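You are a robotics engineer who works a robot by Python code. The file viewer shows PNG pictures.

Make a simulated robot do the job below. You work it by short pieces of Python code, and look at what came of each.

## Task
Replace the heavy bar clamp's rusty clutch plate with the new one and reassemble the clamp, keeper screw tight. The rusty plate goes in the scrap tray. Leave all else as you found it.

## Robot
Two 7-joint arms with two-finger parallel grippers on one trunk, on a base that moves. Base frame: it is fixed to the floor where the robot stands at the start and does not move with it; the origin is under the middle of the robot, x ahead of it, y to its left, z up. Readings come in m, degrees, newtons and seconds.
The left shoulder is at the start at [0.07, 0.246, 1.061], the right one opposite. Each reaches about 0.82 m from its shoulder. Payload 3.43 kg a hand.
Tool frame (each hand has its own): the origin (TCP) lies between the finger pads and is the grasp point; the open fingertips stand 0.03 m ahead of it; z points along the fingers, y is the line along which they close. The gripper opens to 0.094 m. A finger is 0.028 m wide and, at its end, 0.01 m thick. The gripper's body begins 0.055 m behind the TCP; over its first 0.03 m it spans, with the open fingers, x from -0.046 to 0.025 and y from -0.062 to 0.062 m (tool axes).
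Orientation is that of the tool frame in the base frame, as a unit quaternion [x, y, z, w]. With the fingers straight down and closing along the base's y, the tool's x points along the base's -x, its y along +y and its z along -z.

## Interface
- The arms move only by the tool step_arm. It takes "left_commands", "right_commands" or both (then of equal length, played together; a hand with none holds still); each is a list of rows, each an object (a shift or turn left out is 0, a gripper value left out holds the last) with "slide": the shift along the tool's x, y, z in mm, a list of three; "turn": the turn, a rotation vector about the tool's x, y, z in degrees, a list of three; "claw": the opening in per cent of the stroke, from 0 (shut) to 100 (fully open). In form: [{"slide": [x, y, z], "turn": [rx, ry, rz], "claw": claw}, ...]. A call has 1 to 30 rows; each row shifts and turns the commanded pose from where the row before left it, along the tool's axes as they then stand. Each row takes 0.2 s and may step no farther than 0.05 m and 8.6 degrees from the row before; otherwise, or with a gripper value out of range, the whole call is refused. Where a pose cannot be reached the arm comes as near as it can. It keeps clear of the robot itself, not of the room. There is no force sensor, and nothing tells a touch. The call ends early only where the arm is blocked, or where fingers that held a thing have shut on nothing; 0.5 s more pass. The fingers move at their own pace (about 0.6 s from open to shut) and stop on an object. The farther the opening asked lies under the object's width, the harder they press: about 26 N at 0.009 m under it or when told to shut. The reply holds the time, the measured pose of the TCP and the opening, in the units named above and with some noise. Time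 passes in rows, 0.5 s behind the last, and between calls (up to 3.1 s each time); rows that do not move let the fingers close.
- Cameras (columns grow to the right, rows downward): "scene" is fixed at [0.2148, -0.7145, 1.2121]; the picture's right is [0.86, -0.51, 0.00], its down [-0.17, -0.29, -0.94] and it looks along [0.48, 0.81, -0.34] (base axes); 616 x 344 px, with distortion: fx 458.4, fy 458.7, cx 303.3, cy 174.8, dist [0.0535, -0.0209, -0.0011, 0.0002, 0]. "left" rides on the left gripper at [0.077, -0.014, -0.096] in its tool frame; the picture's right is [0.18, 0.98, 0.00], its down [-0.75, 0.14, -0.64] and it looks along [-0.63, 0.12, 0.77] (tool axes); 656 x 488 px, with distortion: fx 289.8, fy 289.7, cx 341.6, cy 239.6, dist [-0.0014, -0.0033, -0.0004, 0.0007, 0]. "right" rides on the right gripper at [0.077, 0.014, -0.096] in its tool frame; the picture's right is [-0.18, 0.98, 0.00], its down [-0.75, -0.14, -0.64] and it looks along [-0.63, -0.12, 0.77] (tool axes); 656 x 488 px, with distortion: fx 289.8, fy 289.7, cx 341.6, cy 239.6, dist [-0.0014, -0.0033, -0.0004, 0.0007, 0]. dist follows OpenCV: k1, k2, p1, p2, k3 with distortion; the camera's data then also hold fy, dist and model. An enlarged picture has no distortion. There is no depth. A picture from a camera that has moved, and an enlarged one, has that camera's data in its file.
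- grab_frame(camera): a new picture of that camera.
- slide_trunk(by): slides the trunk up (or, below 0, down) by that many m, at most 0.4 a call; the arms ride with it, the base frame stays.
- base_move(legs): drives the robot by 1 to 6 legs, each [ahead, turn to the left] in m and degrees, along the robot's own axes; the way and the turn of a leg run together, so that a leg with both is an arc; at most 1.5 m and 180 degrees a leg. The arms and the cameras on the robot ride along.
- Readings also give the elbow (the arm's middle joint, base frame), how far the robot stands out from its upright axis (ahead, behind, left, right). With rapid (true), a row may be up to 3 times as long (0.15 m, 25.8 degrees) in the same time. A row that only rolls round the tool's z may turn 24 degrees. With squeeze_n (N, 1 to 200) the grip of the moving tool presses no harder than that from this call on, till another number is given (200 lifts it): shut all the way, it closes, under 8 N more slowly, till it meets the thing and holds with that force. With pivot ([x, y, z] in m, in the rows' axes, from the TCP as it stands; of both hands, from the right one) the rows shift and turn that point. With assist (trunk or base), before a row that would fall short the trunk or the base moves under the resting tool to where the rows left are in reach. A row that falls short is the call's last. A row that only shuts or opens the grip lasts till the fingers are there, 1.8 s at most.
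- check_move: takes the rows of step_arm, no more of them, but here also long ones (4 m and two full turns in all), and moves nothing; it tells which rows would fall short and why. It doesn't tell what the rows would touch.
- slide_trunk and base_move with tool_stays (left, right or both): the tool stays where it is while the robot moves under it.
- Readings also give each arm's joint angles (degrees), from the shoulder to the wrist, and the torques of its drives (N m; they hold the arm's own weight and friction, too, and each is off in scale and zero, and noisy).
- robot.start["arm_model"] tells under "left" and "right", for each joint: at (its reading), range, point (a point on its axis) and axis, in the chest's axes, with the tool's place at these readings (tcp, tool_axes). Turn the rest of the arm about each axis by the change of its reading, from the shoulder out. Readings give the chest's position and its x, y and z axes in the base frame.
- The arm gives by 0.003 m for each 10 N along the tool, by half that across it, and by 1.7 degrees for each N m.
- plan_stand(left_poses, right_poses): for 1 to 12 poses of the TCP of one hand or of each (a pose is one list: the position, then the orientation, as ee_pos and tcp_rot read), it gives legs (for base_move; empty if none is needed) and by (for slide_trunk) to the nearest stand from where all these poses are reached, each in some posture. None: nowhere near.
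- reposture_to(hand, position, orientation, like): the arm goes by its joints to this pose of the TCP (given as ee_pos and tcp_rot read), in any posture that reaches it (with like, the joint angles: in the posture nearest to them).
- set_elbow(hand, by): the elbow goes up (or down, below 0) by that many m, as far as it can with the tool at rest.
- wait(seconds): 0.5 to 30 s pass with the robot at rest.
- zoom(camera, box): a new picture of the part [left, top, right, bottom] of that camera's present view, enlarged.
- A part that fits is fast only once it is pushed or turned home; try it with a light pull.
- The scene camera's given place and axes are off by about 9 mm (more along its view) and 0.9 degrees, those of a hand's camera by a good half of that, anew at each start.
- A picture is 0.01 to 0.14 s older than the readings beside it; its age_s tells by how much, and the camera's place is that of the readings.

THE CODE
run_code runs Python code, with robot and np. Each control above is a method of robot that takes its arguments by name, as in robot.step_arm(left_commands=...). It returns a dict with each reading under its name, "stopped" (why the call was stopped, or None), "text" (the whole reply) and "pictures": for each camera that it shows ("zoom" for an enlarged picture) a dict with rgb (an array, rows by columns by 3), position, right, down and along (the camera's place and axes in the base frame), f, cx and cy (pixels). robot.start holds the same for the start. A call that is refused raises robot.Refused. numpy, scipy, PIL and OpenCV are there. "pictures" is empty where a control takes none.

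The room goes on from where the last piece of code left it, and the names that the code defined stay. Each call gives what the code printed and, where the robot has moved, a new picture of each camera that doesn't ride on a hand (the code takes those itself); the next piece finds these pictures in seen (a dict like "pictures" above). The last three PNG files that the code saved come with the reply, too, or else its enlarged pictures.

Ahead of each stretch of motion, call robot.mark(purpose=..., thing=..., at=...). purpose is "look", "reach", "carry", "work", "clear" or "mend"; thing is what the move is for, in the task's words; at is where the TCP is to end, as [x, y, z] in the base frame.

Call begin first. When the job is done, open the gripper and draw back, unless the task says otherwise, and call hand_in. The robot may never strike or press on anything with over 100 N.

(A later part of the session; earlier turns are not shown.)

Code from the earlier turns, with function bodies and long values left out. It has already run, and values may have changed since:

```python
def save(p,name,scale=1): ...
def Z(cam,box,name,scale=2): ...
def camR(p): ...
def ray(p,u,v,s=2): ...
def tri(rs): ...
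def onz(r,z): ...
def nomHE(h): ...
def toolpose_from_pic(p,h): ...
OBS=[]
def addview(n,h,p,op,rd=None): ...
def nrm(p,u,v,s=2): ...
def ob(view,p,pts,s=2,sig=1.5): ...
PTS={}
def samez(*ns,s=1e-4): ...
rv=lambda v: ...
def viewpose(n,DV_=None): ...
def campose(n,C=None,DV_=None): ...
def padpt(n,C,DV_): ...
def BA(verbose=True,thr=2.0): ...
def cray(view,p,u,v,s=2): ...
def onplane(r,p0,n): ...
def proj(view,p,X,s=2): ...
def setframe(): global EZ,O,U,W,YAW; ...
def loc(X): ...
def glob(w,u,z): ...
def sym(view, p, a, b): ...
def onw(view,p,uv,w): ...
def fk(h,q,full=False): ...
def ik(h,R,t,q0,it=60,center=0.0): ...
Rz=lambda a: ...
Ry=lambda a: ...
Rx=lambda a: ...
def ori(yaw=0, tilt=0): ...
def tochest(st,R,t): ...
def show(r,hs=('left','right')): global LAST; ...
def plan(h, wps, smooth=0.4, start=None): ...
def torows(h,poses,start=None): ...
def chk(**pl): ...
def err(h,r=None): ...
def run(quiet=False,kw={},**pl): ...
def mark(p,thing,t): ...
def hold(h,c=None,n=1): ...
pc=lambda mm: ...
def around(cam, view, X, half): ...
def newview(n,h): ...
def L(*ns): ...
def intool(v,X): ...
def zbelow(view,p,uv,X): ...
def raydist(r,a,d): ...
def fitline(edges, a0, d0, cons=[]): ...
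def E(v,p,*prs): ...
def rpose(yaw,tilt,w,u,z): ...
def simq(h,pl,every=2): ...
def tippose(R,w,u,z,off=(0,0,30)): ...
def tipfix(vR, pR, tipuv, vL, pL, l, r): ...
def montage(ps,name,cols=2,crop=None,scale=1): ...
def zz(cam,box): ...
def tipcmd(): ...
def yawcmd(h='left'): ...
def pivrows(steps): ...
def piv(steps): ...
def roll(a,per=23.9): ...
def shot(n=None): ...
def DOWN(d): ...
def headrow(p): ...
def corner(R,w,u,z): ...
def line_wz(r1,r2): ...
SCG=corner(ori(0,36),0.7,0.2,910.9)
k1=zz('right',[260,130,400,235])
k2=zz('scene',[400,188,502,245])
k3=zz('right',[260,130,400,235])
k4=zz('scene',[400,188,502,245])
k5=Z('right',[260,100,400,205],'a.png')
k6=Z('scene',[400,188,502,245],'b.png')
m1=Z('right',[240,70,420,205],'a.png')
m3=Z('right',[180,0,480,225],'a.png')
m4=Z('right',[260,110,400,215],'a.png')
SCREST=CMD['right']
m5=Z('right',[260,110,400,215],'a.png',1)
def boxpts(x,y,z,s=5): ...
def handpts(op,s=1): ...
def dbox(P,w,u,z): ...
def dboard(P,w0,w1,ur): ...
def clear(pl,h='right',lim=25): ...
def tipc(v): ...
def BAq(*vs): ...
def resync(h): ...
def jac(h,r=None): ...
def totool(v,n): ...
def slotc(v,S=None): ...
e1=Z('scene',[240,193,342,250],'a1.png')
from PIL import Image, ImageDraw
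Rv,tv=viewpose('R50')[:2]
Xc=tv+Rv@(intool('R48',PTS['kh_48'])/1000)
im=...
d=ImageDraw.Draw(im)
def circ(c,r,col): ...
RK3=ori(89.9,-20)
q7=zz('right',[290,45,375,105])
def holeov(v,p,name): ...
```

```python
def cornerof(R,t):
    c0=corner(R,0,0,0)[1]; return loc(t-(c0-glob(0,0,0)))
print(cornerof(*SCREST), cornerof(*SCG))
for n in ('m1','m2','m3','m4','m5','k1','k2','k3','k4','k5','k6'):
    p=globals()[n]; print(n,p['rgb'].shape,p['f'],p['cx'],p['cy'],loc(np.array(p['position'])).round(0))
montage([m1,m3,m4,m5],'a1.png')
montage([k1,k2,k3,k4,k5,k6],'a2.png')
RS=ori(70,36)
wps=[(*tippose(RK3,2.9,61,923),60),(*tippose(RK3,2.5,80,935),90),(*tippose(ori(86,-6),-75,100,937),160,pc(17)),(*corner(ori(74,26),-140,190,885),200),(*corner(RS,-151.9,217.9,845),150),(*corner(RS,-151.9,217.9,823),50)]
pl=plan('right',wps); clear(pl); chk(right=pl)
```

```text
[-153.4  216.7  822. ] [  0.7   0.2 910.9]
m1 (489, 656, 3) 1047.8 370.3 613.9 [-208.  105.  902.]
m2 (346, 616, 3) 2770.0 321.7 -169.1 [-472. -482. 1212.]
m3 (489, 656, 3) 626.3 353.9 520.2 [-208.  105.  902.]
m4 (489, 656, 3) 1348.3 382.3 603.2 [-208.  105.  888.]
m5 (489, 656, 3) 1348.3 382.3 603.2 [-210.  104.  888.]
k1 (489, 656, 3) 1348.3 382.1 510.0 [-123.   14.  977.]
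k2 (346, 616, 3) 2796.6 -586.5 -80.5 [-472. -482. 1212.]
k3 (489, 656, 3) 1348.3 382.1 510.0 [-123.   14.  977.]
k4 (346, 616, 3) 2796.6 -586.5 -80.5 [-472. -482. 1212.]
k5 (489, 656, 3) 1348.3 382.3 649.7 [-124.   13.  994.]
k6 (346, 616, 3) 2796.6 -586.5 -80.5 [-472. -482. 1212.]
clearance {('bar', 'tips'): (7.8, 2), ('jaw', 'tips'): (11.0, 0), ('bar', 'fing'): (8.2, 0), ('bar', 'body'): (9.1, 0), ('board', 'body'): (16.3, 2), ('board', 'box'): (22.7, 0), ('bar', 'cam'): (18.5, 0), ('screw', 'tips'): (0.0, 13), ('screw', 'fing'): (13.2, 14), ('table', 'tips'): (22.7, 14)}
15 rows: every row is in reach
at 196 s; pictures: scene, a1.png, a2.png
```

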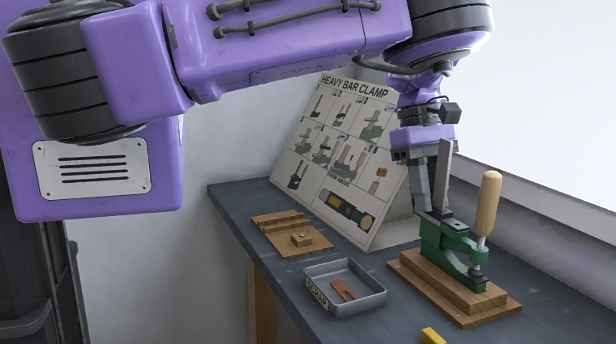

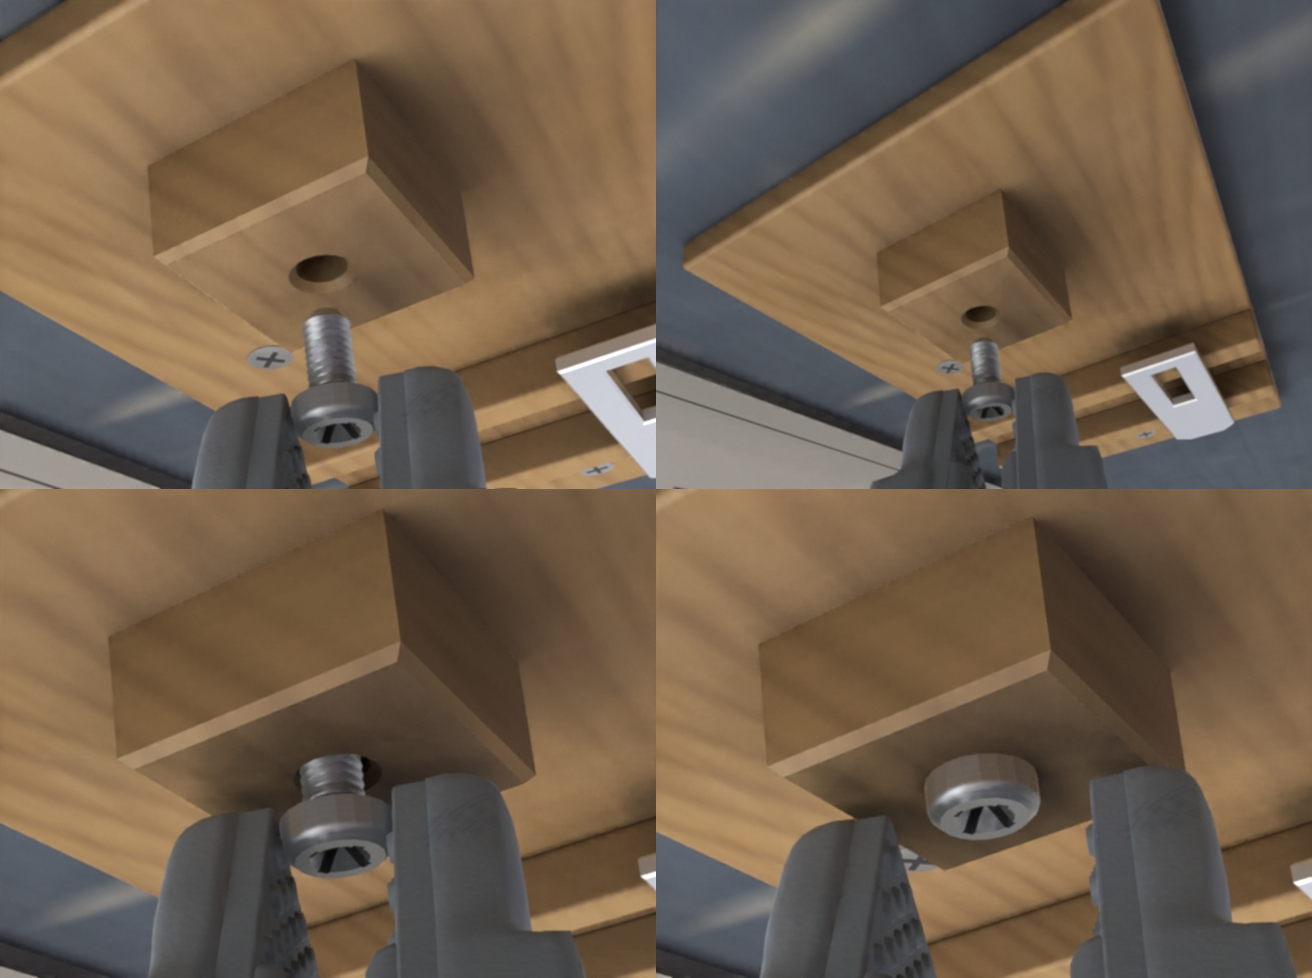

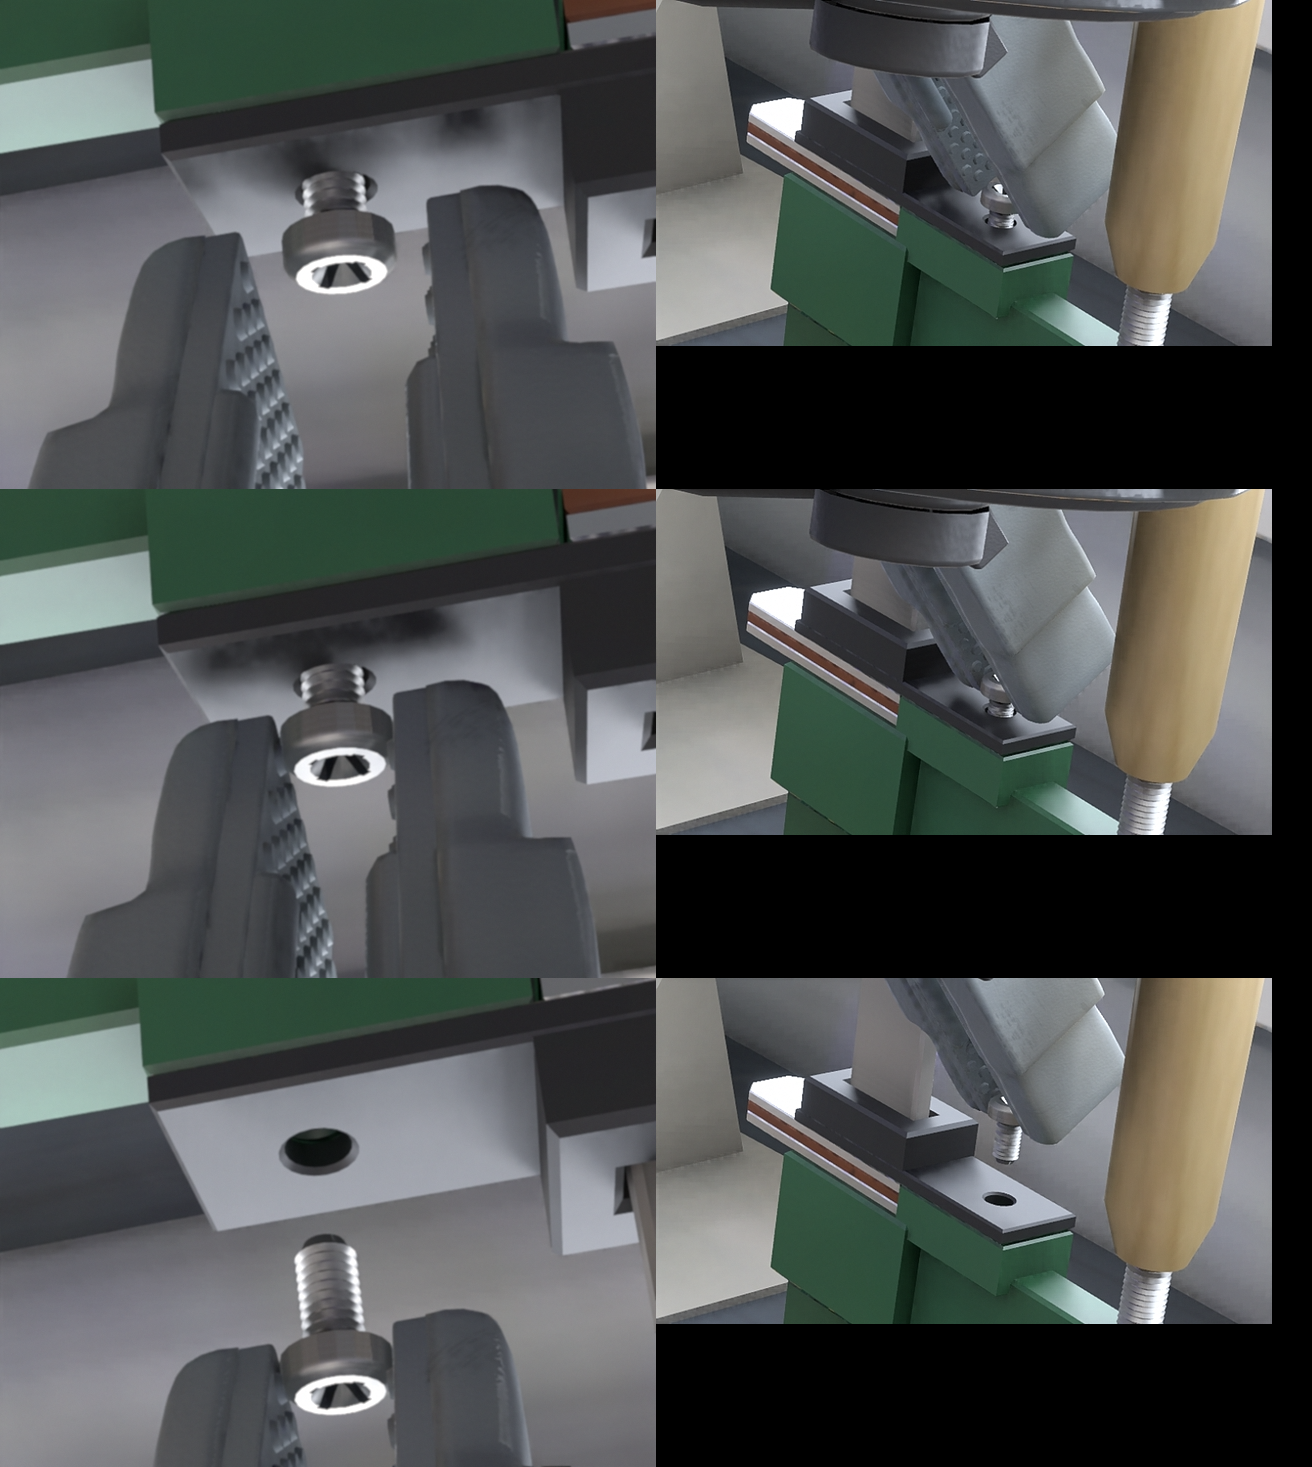

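```python
mark('clear','keeper',tippose(RK3,2.5,80,935)[1])
r=run(right=hold('right',pc(32),1))
newview('R52','right')
q7=zz('right',[290,45,375,105]); holeov('R52',q7,'a3.png')
wps=[(*tippose(RK3,2.9,61,923),60),(*tippose(RK3,2.5,80,935),90),(*tippose(ori(86,-6),-75,100,937),160),(*corner(ori(74,26),-140,190,885),200,pc(17)),(*corner(RS,-152.1,217.7,845),150),(*corner(RS,-152.1,217.7,821.8),50)]
pl=plan('right',wps)
mark('reach','keeper screw',corner(RS,-151.9,217.9,820.3)[1])
r=run(right=pl)
newview('R53','right')
r7=Z('right',[280,110,400,215],'a1.png')
r8=Z('scene',[250,203,352,260],'a2.png')
```

```text
t 197.1 stopped None base [0.2747, -0.0244, -17.9] chest z 1.1557
  right [  3.3  63.9 937.4] ypr [89.85 19.91  0.03] op 0.0322 q [102.7, 10.3, 68.7, 84.9, -50.4, -109.2, 4.9] tau [18.72, 0.77, 7.63, -2.03, -0.25, -0.26, 0.06] elb [-191. -128. 1210.]
   meas-cmd right [ 0.3 -1.9  0.6] [ 0.09  0.02 -0.06] cmd [  3.   65.9 936.8]
   pic-cmd R52 [-0.4 -1.1  2.5] [ 0.03 -0.08 -0.03]
t 200.7 stopped None base [0.2747, -0.0244, -17.9] chest z 1.1546
  right [-153.9  211.1  855.5] ypr [ 70.32 -36.12  -0.05] op 0.0167 q [75.8, 30.5, 74.9, 124.7, -112.4, -52.4, 36.1] tau [12.47, 0.13, 7.8, 3.38, -0.2, 0.5, 0.01] elb [-240. -219. 1081.]
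   meas-cmd right [ 0.4 -0.6  1.2] [ 0.1  -0.08  0.29] cmd [-154.3  211.8  854.3]
   pic-cmd R53 [-0.8 -0.7  1.9] [-0.08  0.08  0.29]
a1.png 4.65 times; it has an f, cx and cy of its own 1348.3 335.5 603.2
a2.png 6.04 times; it has an f, cx and cy of its own 2770.0 321.7 -169.1
at 201 s; pictures: scene, a3.png, a1.png, a2.png
```

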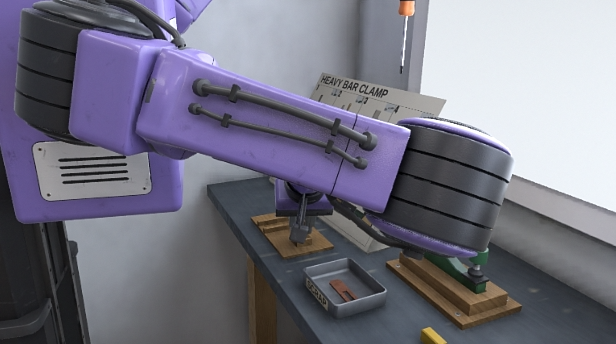

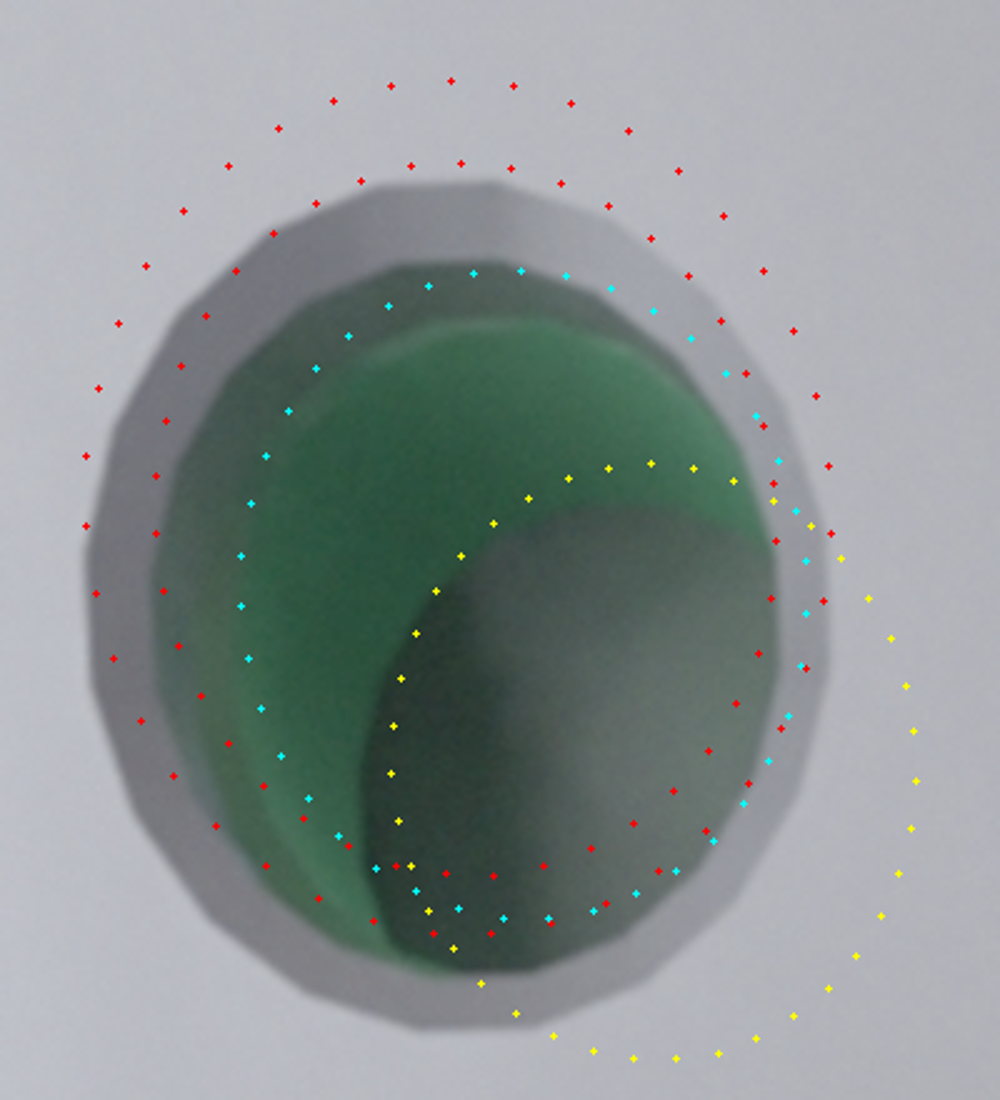

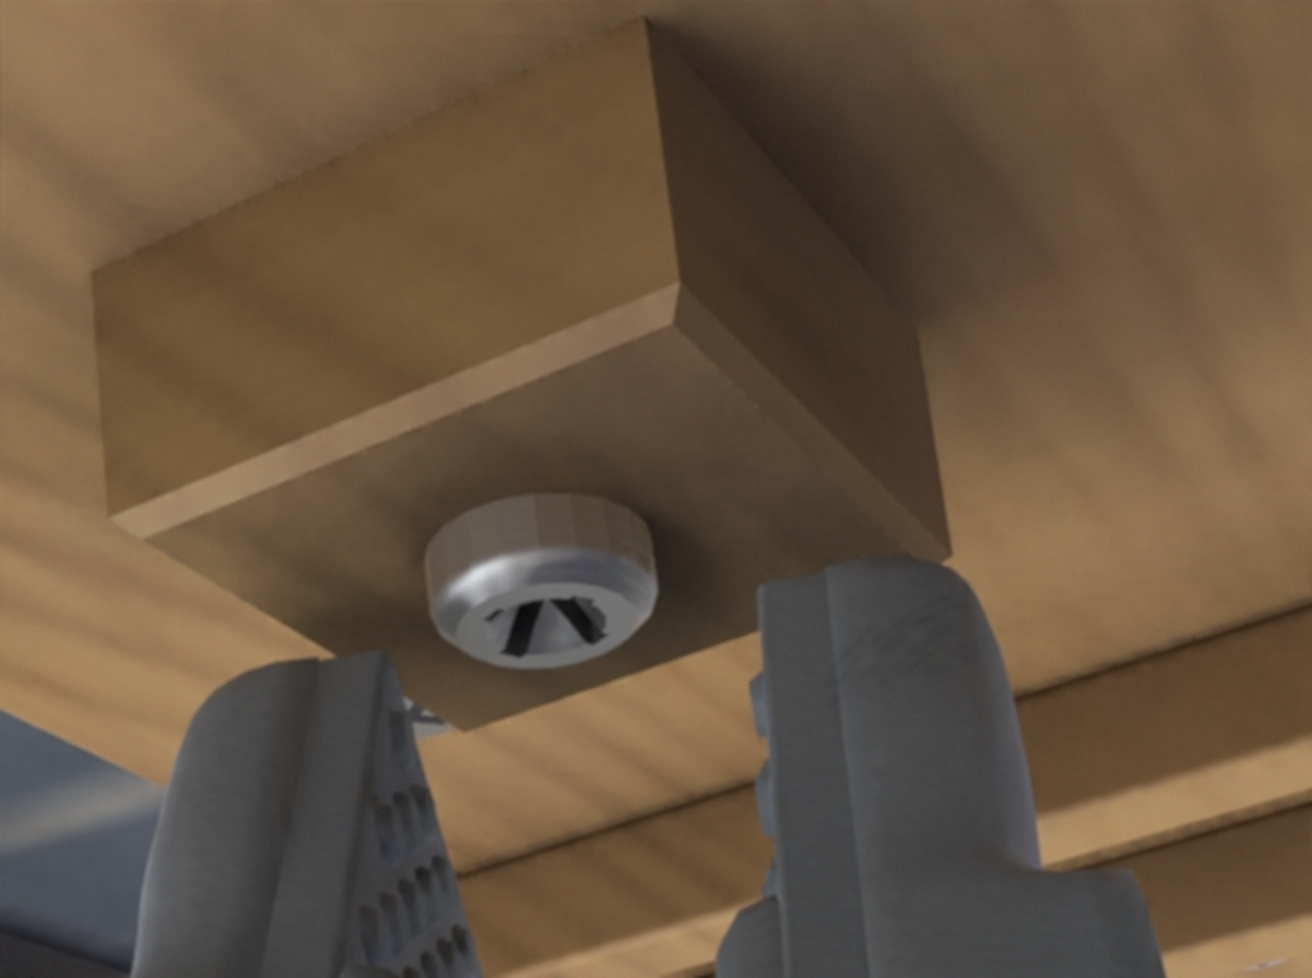

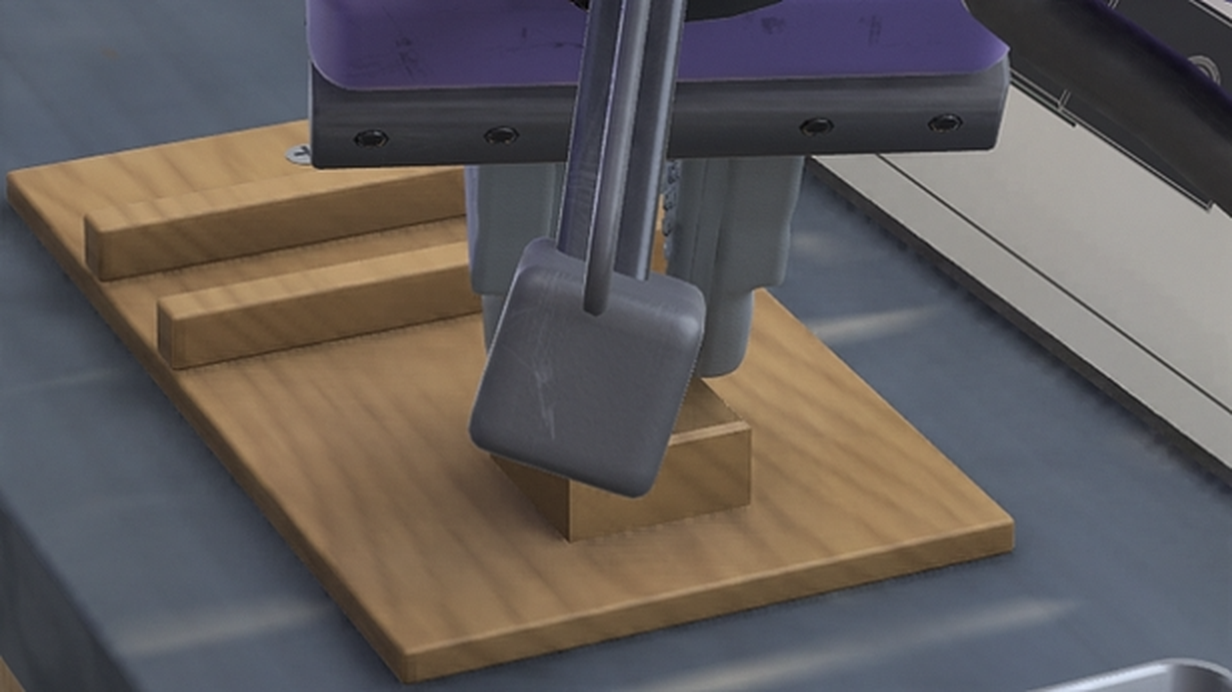

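```python
r9=Z('right',[178,0,480,225],'a1.png')
for n in ['bkBRb','bkBRt','bkFLt','bkFRb','bkFRt','hole','hs1','hs2','hbBR','hbFR','hbFL']:
    print(n, loc(PTS[n]).round(1), proj('R53',r7,PTS[n]).round(0), proj('R53',r9,PTS[n]).round(0))
print(corner(np.eye(3),0,0,0)[1]-glob(0,0,0))
print([ (o[0],o[1]) for o in OBS if o[1].startswith('bk')])
```

```text
a1.png 2.16 times; it has an f, cx and cy of its own 626.3 356.0 520.2
bkBRb [-137.2  203.   806.1] [[107. 277.]] [[451. 609.]]
bkBRt [-137.1  203.1  818.8] [[125. 519.]] [[459. 721.]]
bkFLt [-166.9  233.3  818.6] [[960. 554.]] [[847. 738.]]
bkFRb [-167.   203.4  805.8] [[658.  22.]] [[706. 490.]]
bkFRt [-167.   203.2  818.9] [[693. 287.]] [[723. 613.]]
hole [-151.9  218.1  819.7] [[564. 555.]] [[663. 738.]]
hs1 [-121.8  253.1  806.2] [[418. 717.]] [[595. 813.]]
hs2 [-151.7  348.2  806.2] [[1259.  957.]] [[985. 925.]]
hbBR [-102.3  183.2  805.3] [[-752.  337.]] [[ 51. 637.]]
hbFR [-201.7  183.4  805.3] [[1327. -803.]] [[1017.  107.]]
hbFL [-201.3  363.   805.3] [[1845.  844.]] [[1258.  872.]]
[-0.014  0.    -0.03 ]
[('R13', 'bkFRb'), ('R13', 'bkBRb'), ('R13', 'bkFRt'), ('R13', 'bkBRt'), ('R13', 'bkFLt'), ('L0', 'bkFRb'), ('L0', 'bkFRt'), ('L0', 'bkFLt'), ('S', 'bkFRb'), ('S', 'bkBRb'), ('S', 'bkFRt'), ('S', 'bkBRt'), ('S', 'bkFLt'), ('R2', 'bkFRb'), ('R2', 'bkBRb'), ('R2', 'bkFRt'), ('R2', 'bkBRt')]
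at 201 s; pictures: a1.png
```

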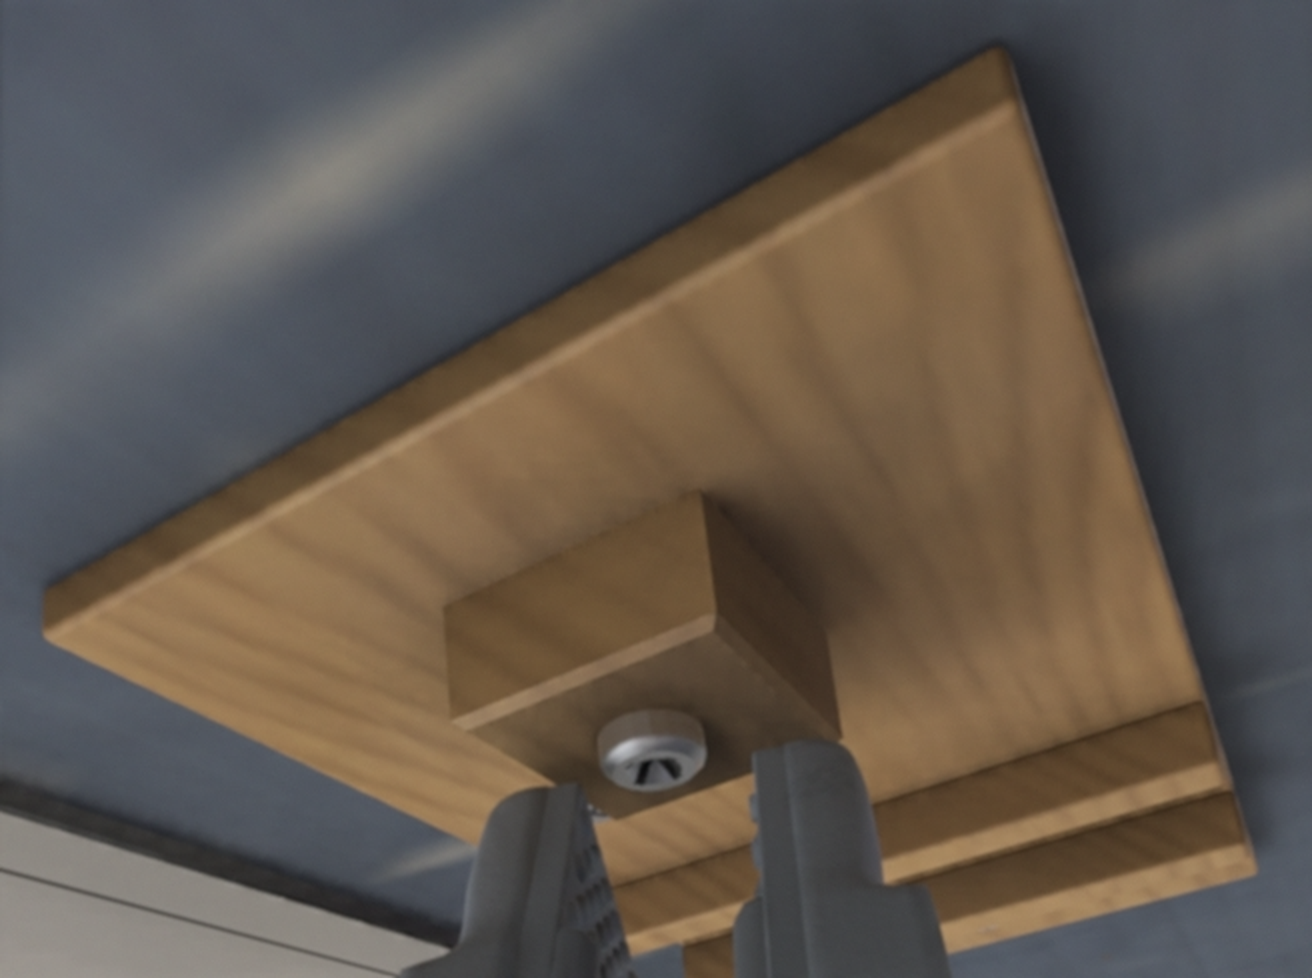

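```python
ob('R53',r7,{'bkBRb':(92,272,3),'bkBRt':(110,518,3),'bkFLt':(951,554,3),'bkFRb':(646,17,3),'bkFRt':(680,283,3),'sh53':(547,626,3)})
ob('R53',r9,{'hbBR':(45,635,3),'hbFR':(1015,103,3),'hbFL':(1255,872,3)})
ob('S',e1,{'sh53':(745,497,1.5)})
BAq('R53'); L('sh53','hole')
print(cornerof(*viewpose('R53')[:2]))
print('head in tool',intool('R53',PTS['sh53']))
Rv,tv=viewpose('R53')[:2]
print('head at z=824', loc(onz(cray('R53',r7,547,626),0.824)), loc(onz(cray('S',e1,745,497),0.824)))
# block top corners
for uv in [(675,323),(145,538),(468,730)]: print(loc(onz(cray('R53',r7,*uv),0.820)))
```

```text
rms 0.4291218268523832 cost 127.69666548664466
  big R1 bd4R [-2.1 -1.6]
pad [-0.23  0.86 -0.1 ] [] +- [0.06 0.04 0.32] []
R53 [-0.19  0.61 -0.07] [ 0.01 -0.02  0.04]
sh53 [-152.   216.5  824.2]
hole [-151.9  218.   819.7]
[-152.6  217.6  823.3]
head in tool [14.09 -1.02 28.71]
head at z=824 [-151.7  216.9  824. ] [-151.7  217.   824. ]
[-166.2  204.   820. ]
[-138.3  203.8  820. ]
[-138.4  231.6  820. ]
at 201 s; pictures: none, as the robot has not moved
```

```python
r=run(right=plan('right',[(*corner(RS,-151.2,216.9,818.9),8)]))
newview('R54','right')
s7=Z('right',[280,110,400,215],'a1.png')
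s8=Z('scene',[250,203,352,260],'a2.png')
s9=Z('right',[178,0,480,225],'a3.png')
```

```text
t 202.0 stopped None base [0.2747, -0.0244, -17.9] chest z 1.1546
  right [-153.6  210.9  853.8] ypr [ 70.28 -36.17   0.06] op 0.0167 q [75.7, 30.7, 74.6, 124.4, -112.6, -52.0, 35.6] tau [13.65, 0.17, 7.98, 3.26, 0.01, 0.5, 0.01] elb [-242. -218. 1079.]
   meas-cmd right [-0.2 -0.1  2.4] [ 0.18 -0.01  0.32] cmd [-153.4  211.   851.4]
   pic-cmd R54 [-1.1 -1.3  2.6] [-0.09  0.06  0.22]
a1.png 4.65 times; it has an f, cx and cy of its own 1348.3 335.5 603.2
a2.png 6.04 times; it has an f, cx and cy of its own 2770.0 321.7 -169.1
a3.png 2.16 times; it has an f, cx and cy of its own 626.3 356.0 520.2
at 202 s; pictures: scene, a1.png, a2.png, a3.png
```

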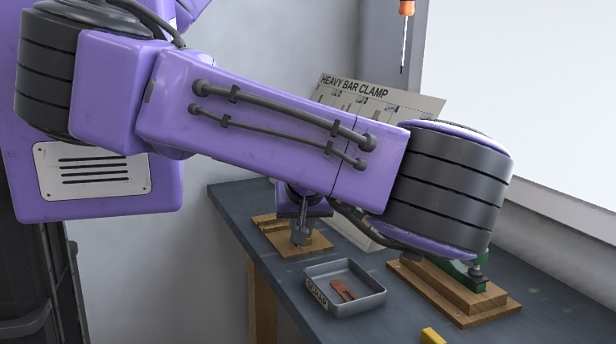

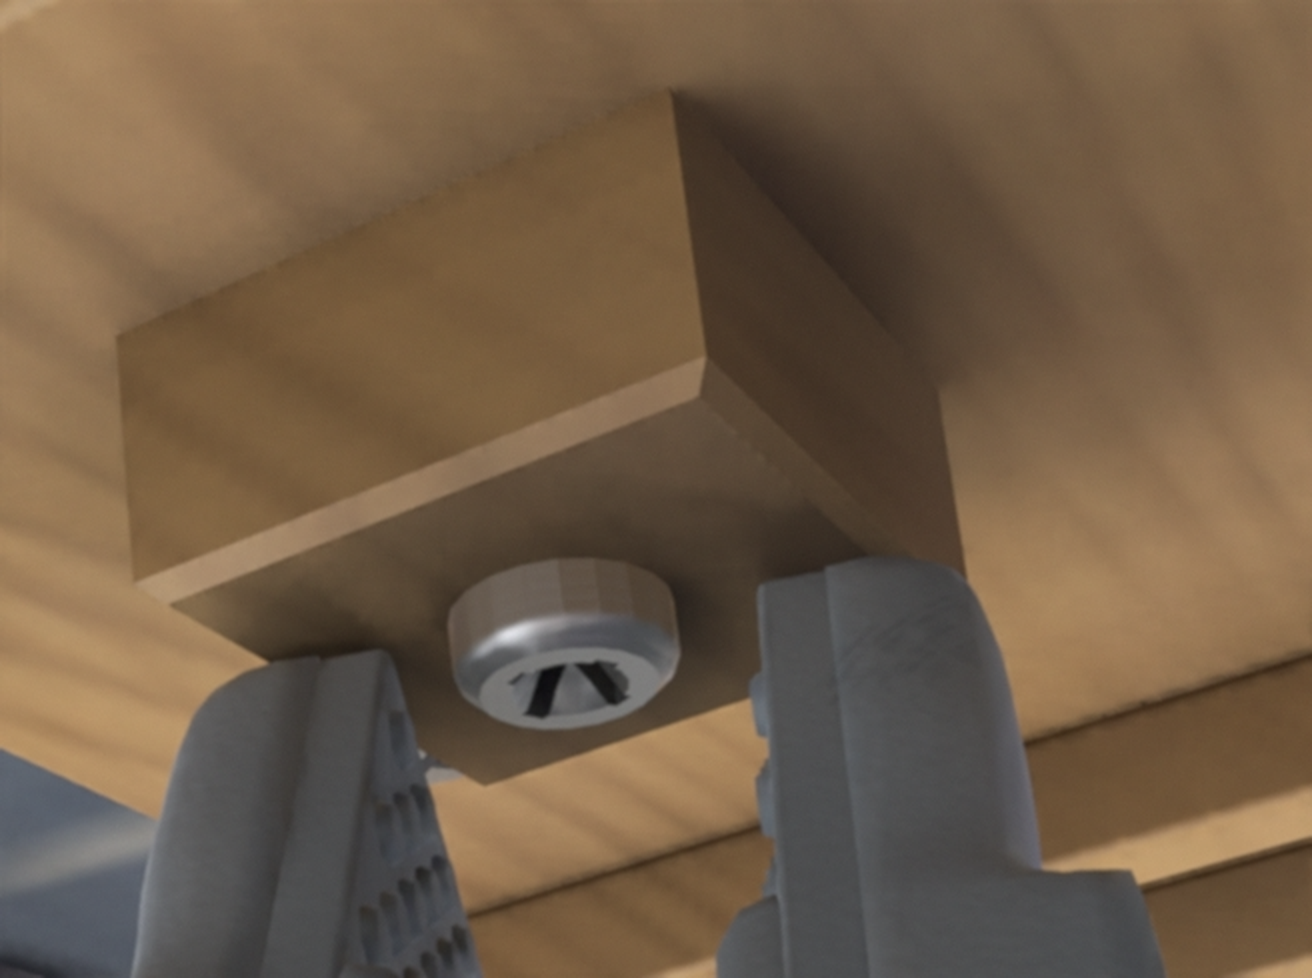

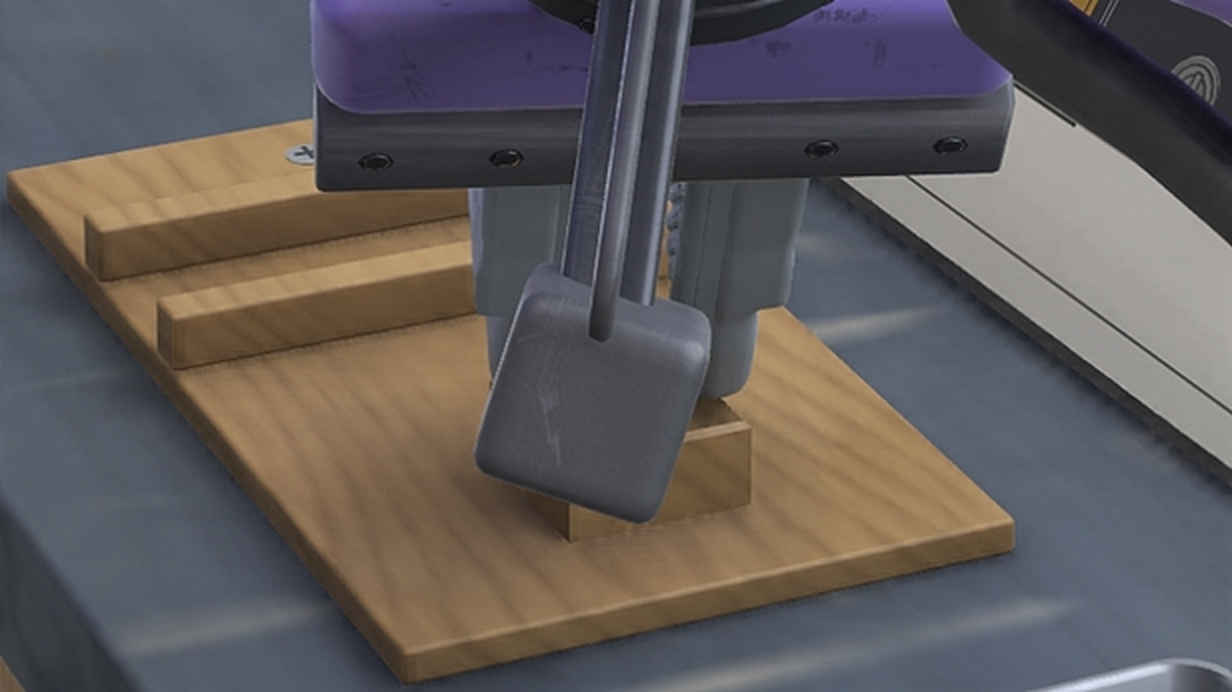

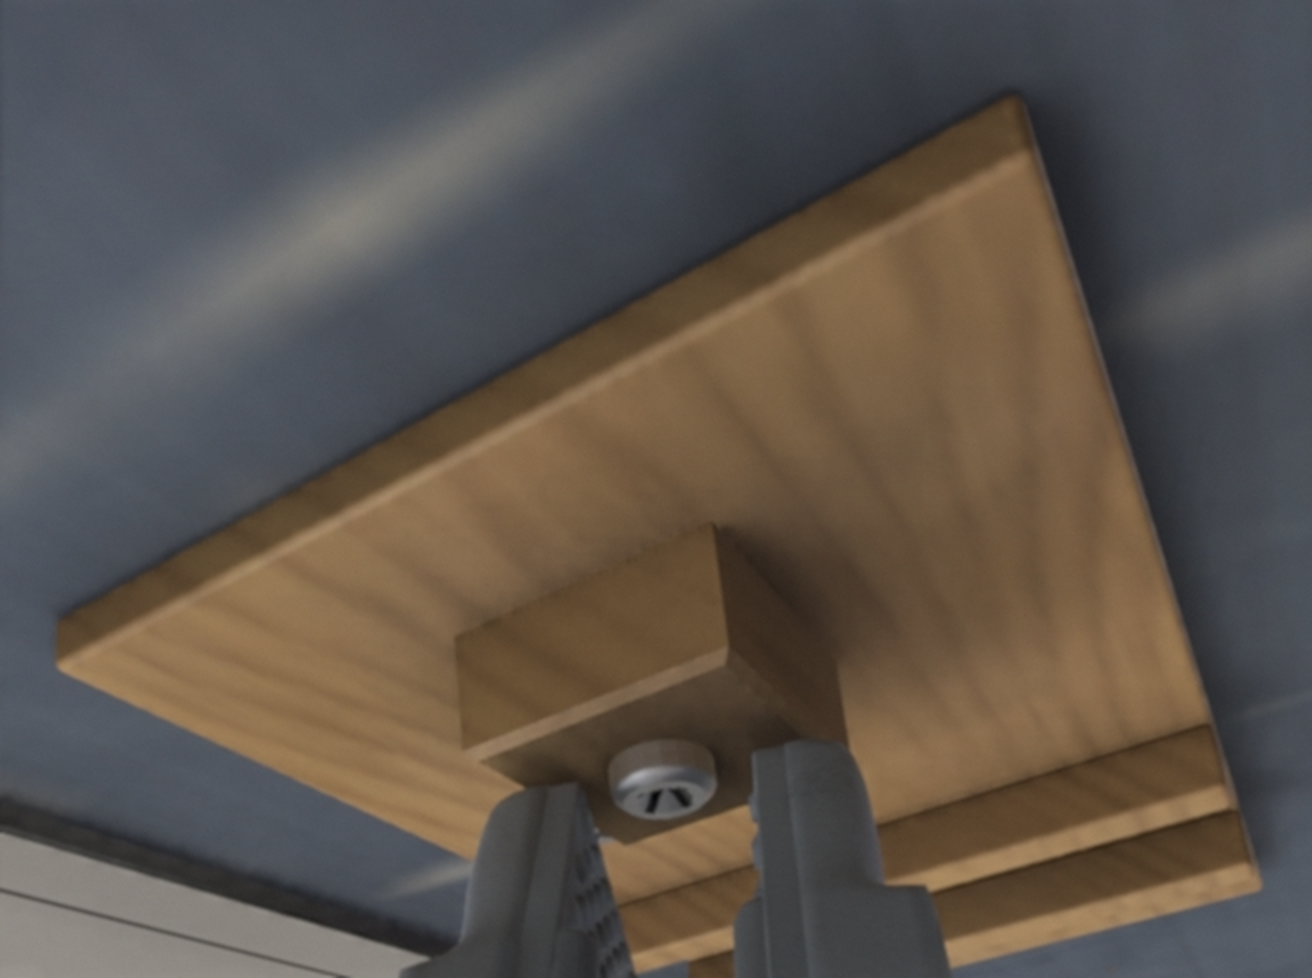

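```python
ob('R54',s7,{'bkBRb':(117,337,3),'bkBRt':(135,583,3),'bkFRb':(671,90,3),'bkFRt':(706,356,3),'sh53':(570,688,3)})
ob('R54',s9,{'hbBR':(57,666,3),'hbFR':(1030,152,3),'hbFL':(1260,888,3)})
BAq('R54'); L('sh53')
print(cornerof(*viewpose('R54')[:2]),cornerof(*viewpose('R53')[:2]))
print('head in tool',intool('R54',PTS['sh53']))
```

```text
rms 0.42686450652575325 cost 129.37768867906786
  big R1 bd4R [-2.1 -1.6]
  big R38 hbBR [0.3 2. ]
pad [-0.23  0.85 -0.13] [] +- [0.06 0.04 0.31] []
R54 [-0.54  0.13 -0.85] [ 0.01 -0.01  0.05]
sh53 [-151.6  217.   824. ]
[-152.5  216.2  820.5] [-152.6  217.6  823.3]
head in tool [11.12 -0.51 27.77]
at 202 s; pictures: none, as the robot has not moved
```

```python
r=run(right=plan('right',[(*corner(RS,-150.55,217.45,818.6),3)]))
newview('R55','right')
t7=Z('right',[280,110,400,215],'a1.png')
r=run(right=hold('right',0,1),kw=dict(squeeze_n=12))
newview('R56','right')
t8=Z('right',[280,110,400,215],'a2.png')
t9=Z('right',[178,0,480,225],'a3.png')
```

```text
t 203.1 stopped None base [0.2747, -0.0244, -17.9] chest z 1.1546
  right [-152.6  210.8  852.8] ypr [ 70.23 -35.99   0.04] op 0.0167 q [75.7, 30.5, 74.7, 124.2, -112.5, -52.0, 35.6] tau [12.88, -0.17, 7.8, 3.45, -0.15, 0.52, -0.04] elb [-242. -218. 1079.]
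   meas-cmd right [ 0.1 -0.7  1.7] [0.01 0.03 0.25] cmd [-152.7  211.5  851.1]
   pic-cmd R55 [-1.6  0.   2.2] [ 0.01 -0.    0.34]
a1.png 4.65 times; it has an f, cx and cy of its own 1348.3 335.5 603.2
t 203.9 stopped None base [0.2747, -0.0244, -17.9] chest z 1.1546
  right [-152.7  210.6  852.8] ypr [ 69.96 -35.94   0.03] op 0.0102 q [75.7, 30.5, 74.7, 124.3, -112.8, -52.1, 36.2] tau [12.55, -0.14, 8.02, 3.49, -0.26, 0.25, 0.01] elb [-242. -218. 1079.]
   meas-cmd right [-0.  -1.   1.7] [-0.05  0.04 -0.02] cmd [-152.7  211.5  851.1]
   pic-cmd R56 [-0.8 -0.4  2.1] [-0.02  0.06 -0.11]
a2.png 4.65 times; it has an f, cx and cy of its own 1348.3 335.5 603.2
a3.png 2.16 times; it has an f, cx and cy of its own 626.3 356.0 520.2
at 204 s; pictures: scene, a1.png, a2.png, a3.png
```

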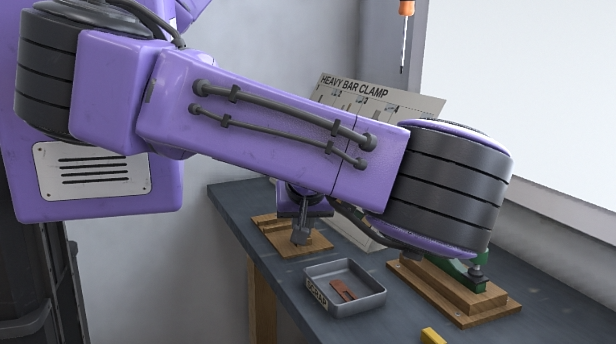

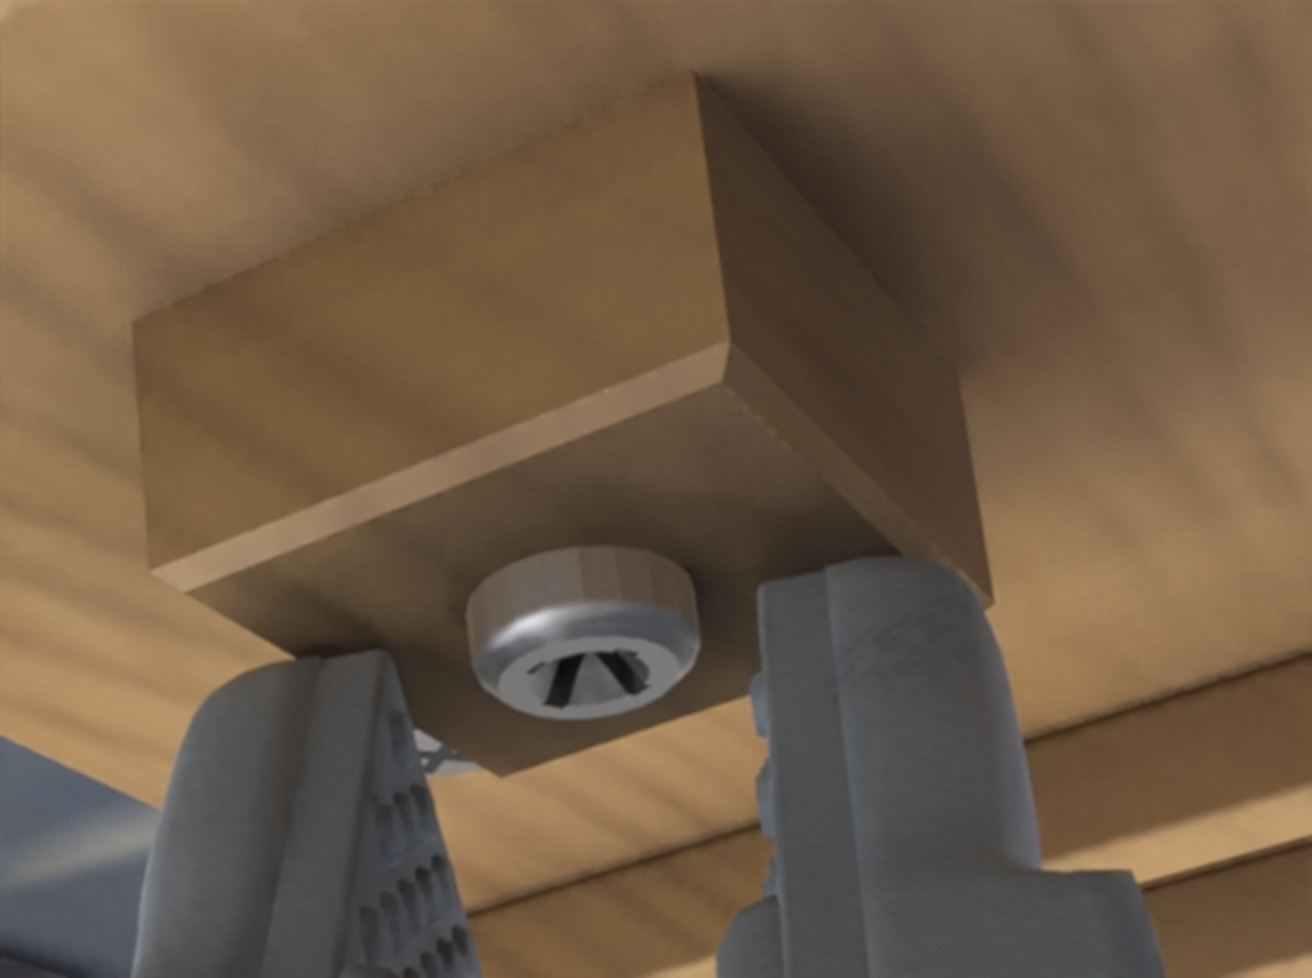

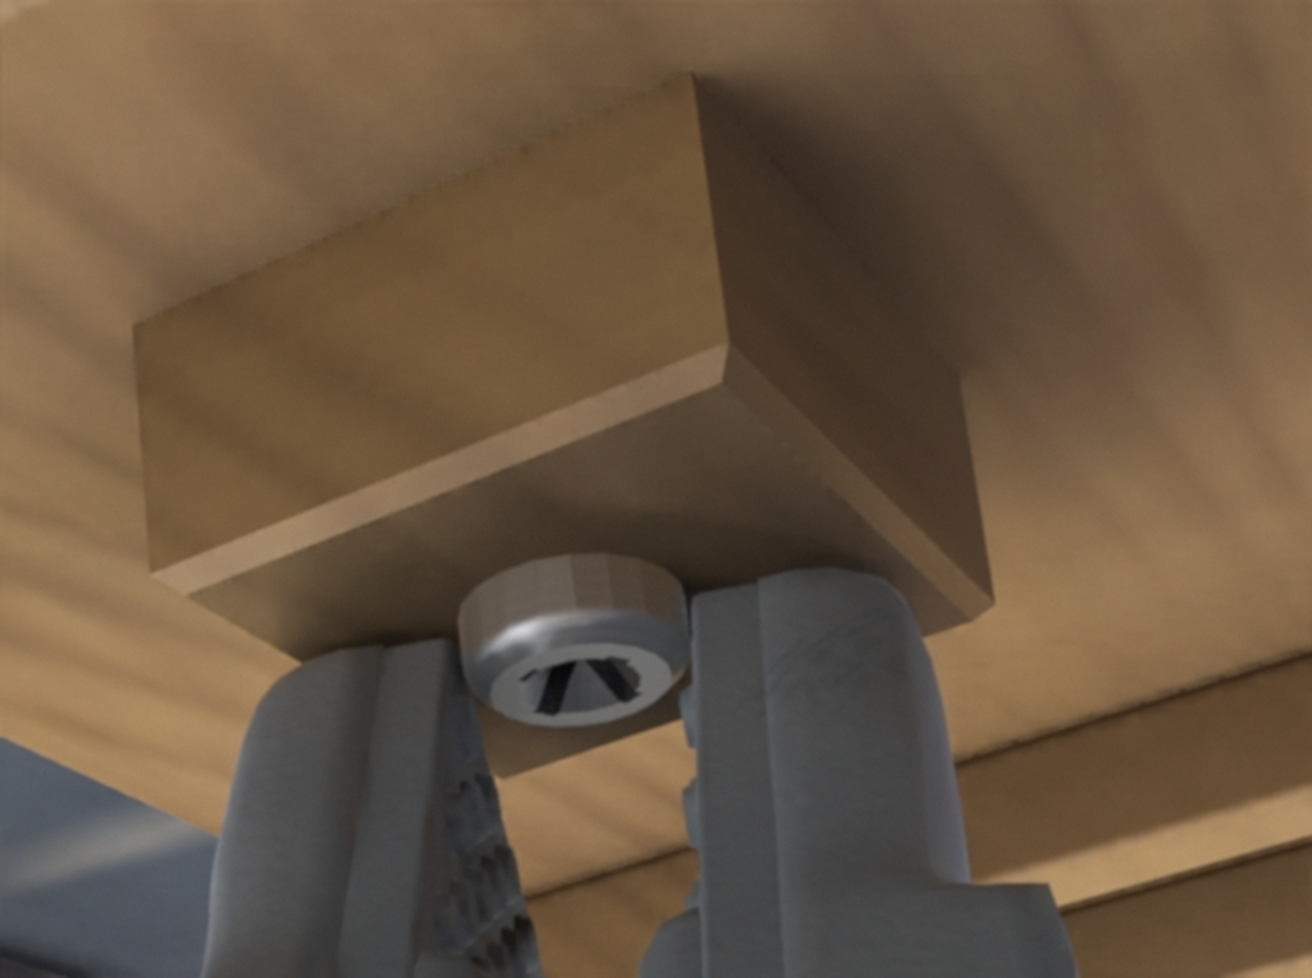

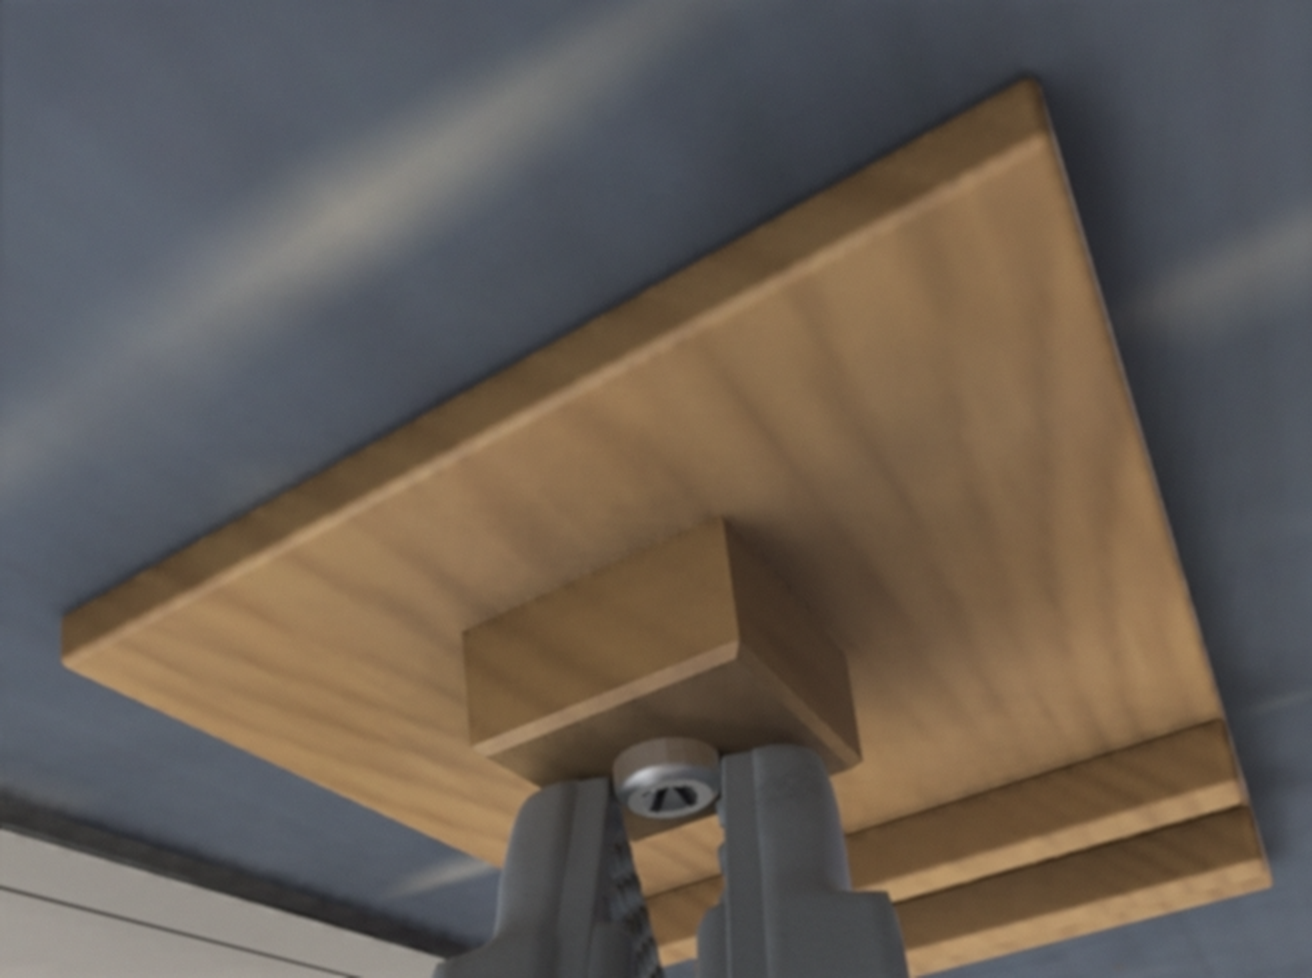

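```python
mark('carry','keeper screw',corner(ori(0,36),2.6,0.3,914)[1])
r=run(right=plan('right',[(*corner(RS,-150.7,217.8,836),22)]))
newview('R57','right')
u7=Z('right',[280,110,400,215],'a1.png')
u8=Z('scene',[250,195,352,252],'a2.png')
save(k5,'a3.png',2)
```

```text
t 205.5 stopped None base [0.2747, -0.0244, -17.9] chest z 1.1546
  right [-151.9  211.5  869.2] ypr [ 69.96 -35.94   0.03] op 0.0101 q [77.1, 30.9, 76.2, 125.8, -110.1, -53.9, 36.7] tau [13.5, -0.03, 8.23, 3.69, -0.04, 0.41, 0.04] elb [-241. -220. 1089.]
   meas-cmd right [ 0.9 -0.4  0.7] [-0.05  0.04 -0.02] cmd [-152.9  211.9  868.5]
   pic-cmd R57 [ 0.9 -1.9  1.8] [-0.09  0.05 -0.15]
a1.png 4.65 times; it has an f, cx and cy of its own 1348.3 335.5 603.2
a2.png 6.04 times; it has an f, cx and cy of its own 2770.0 321.7 -120.5
at 205 s; pictures: scene, a1.png, a2.png, a3.png
```

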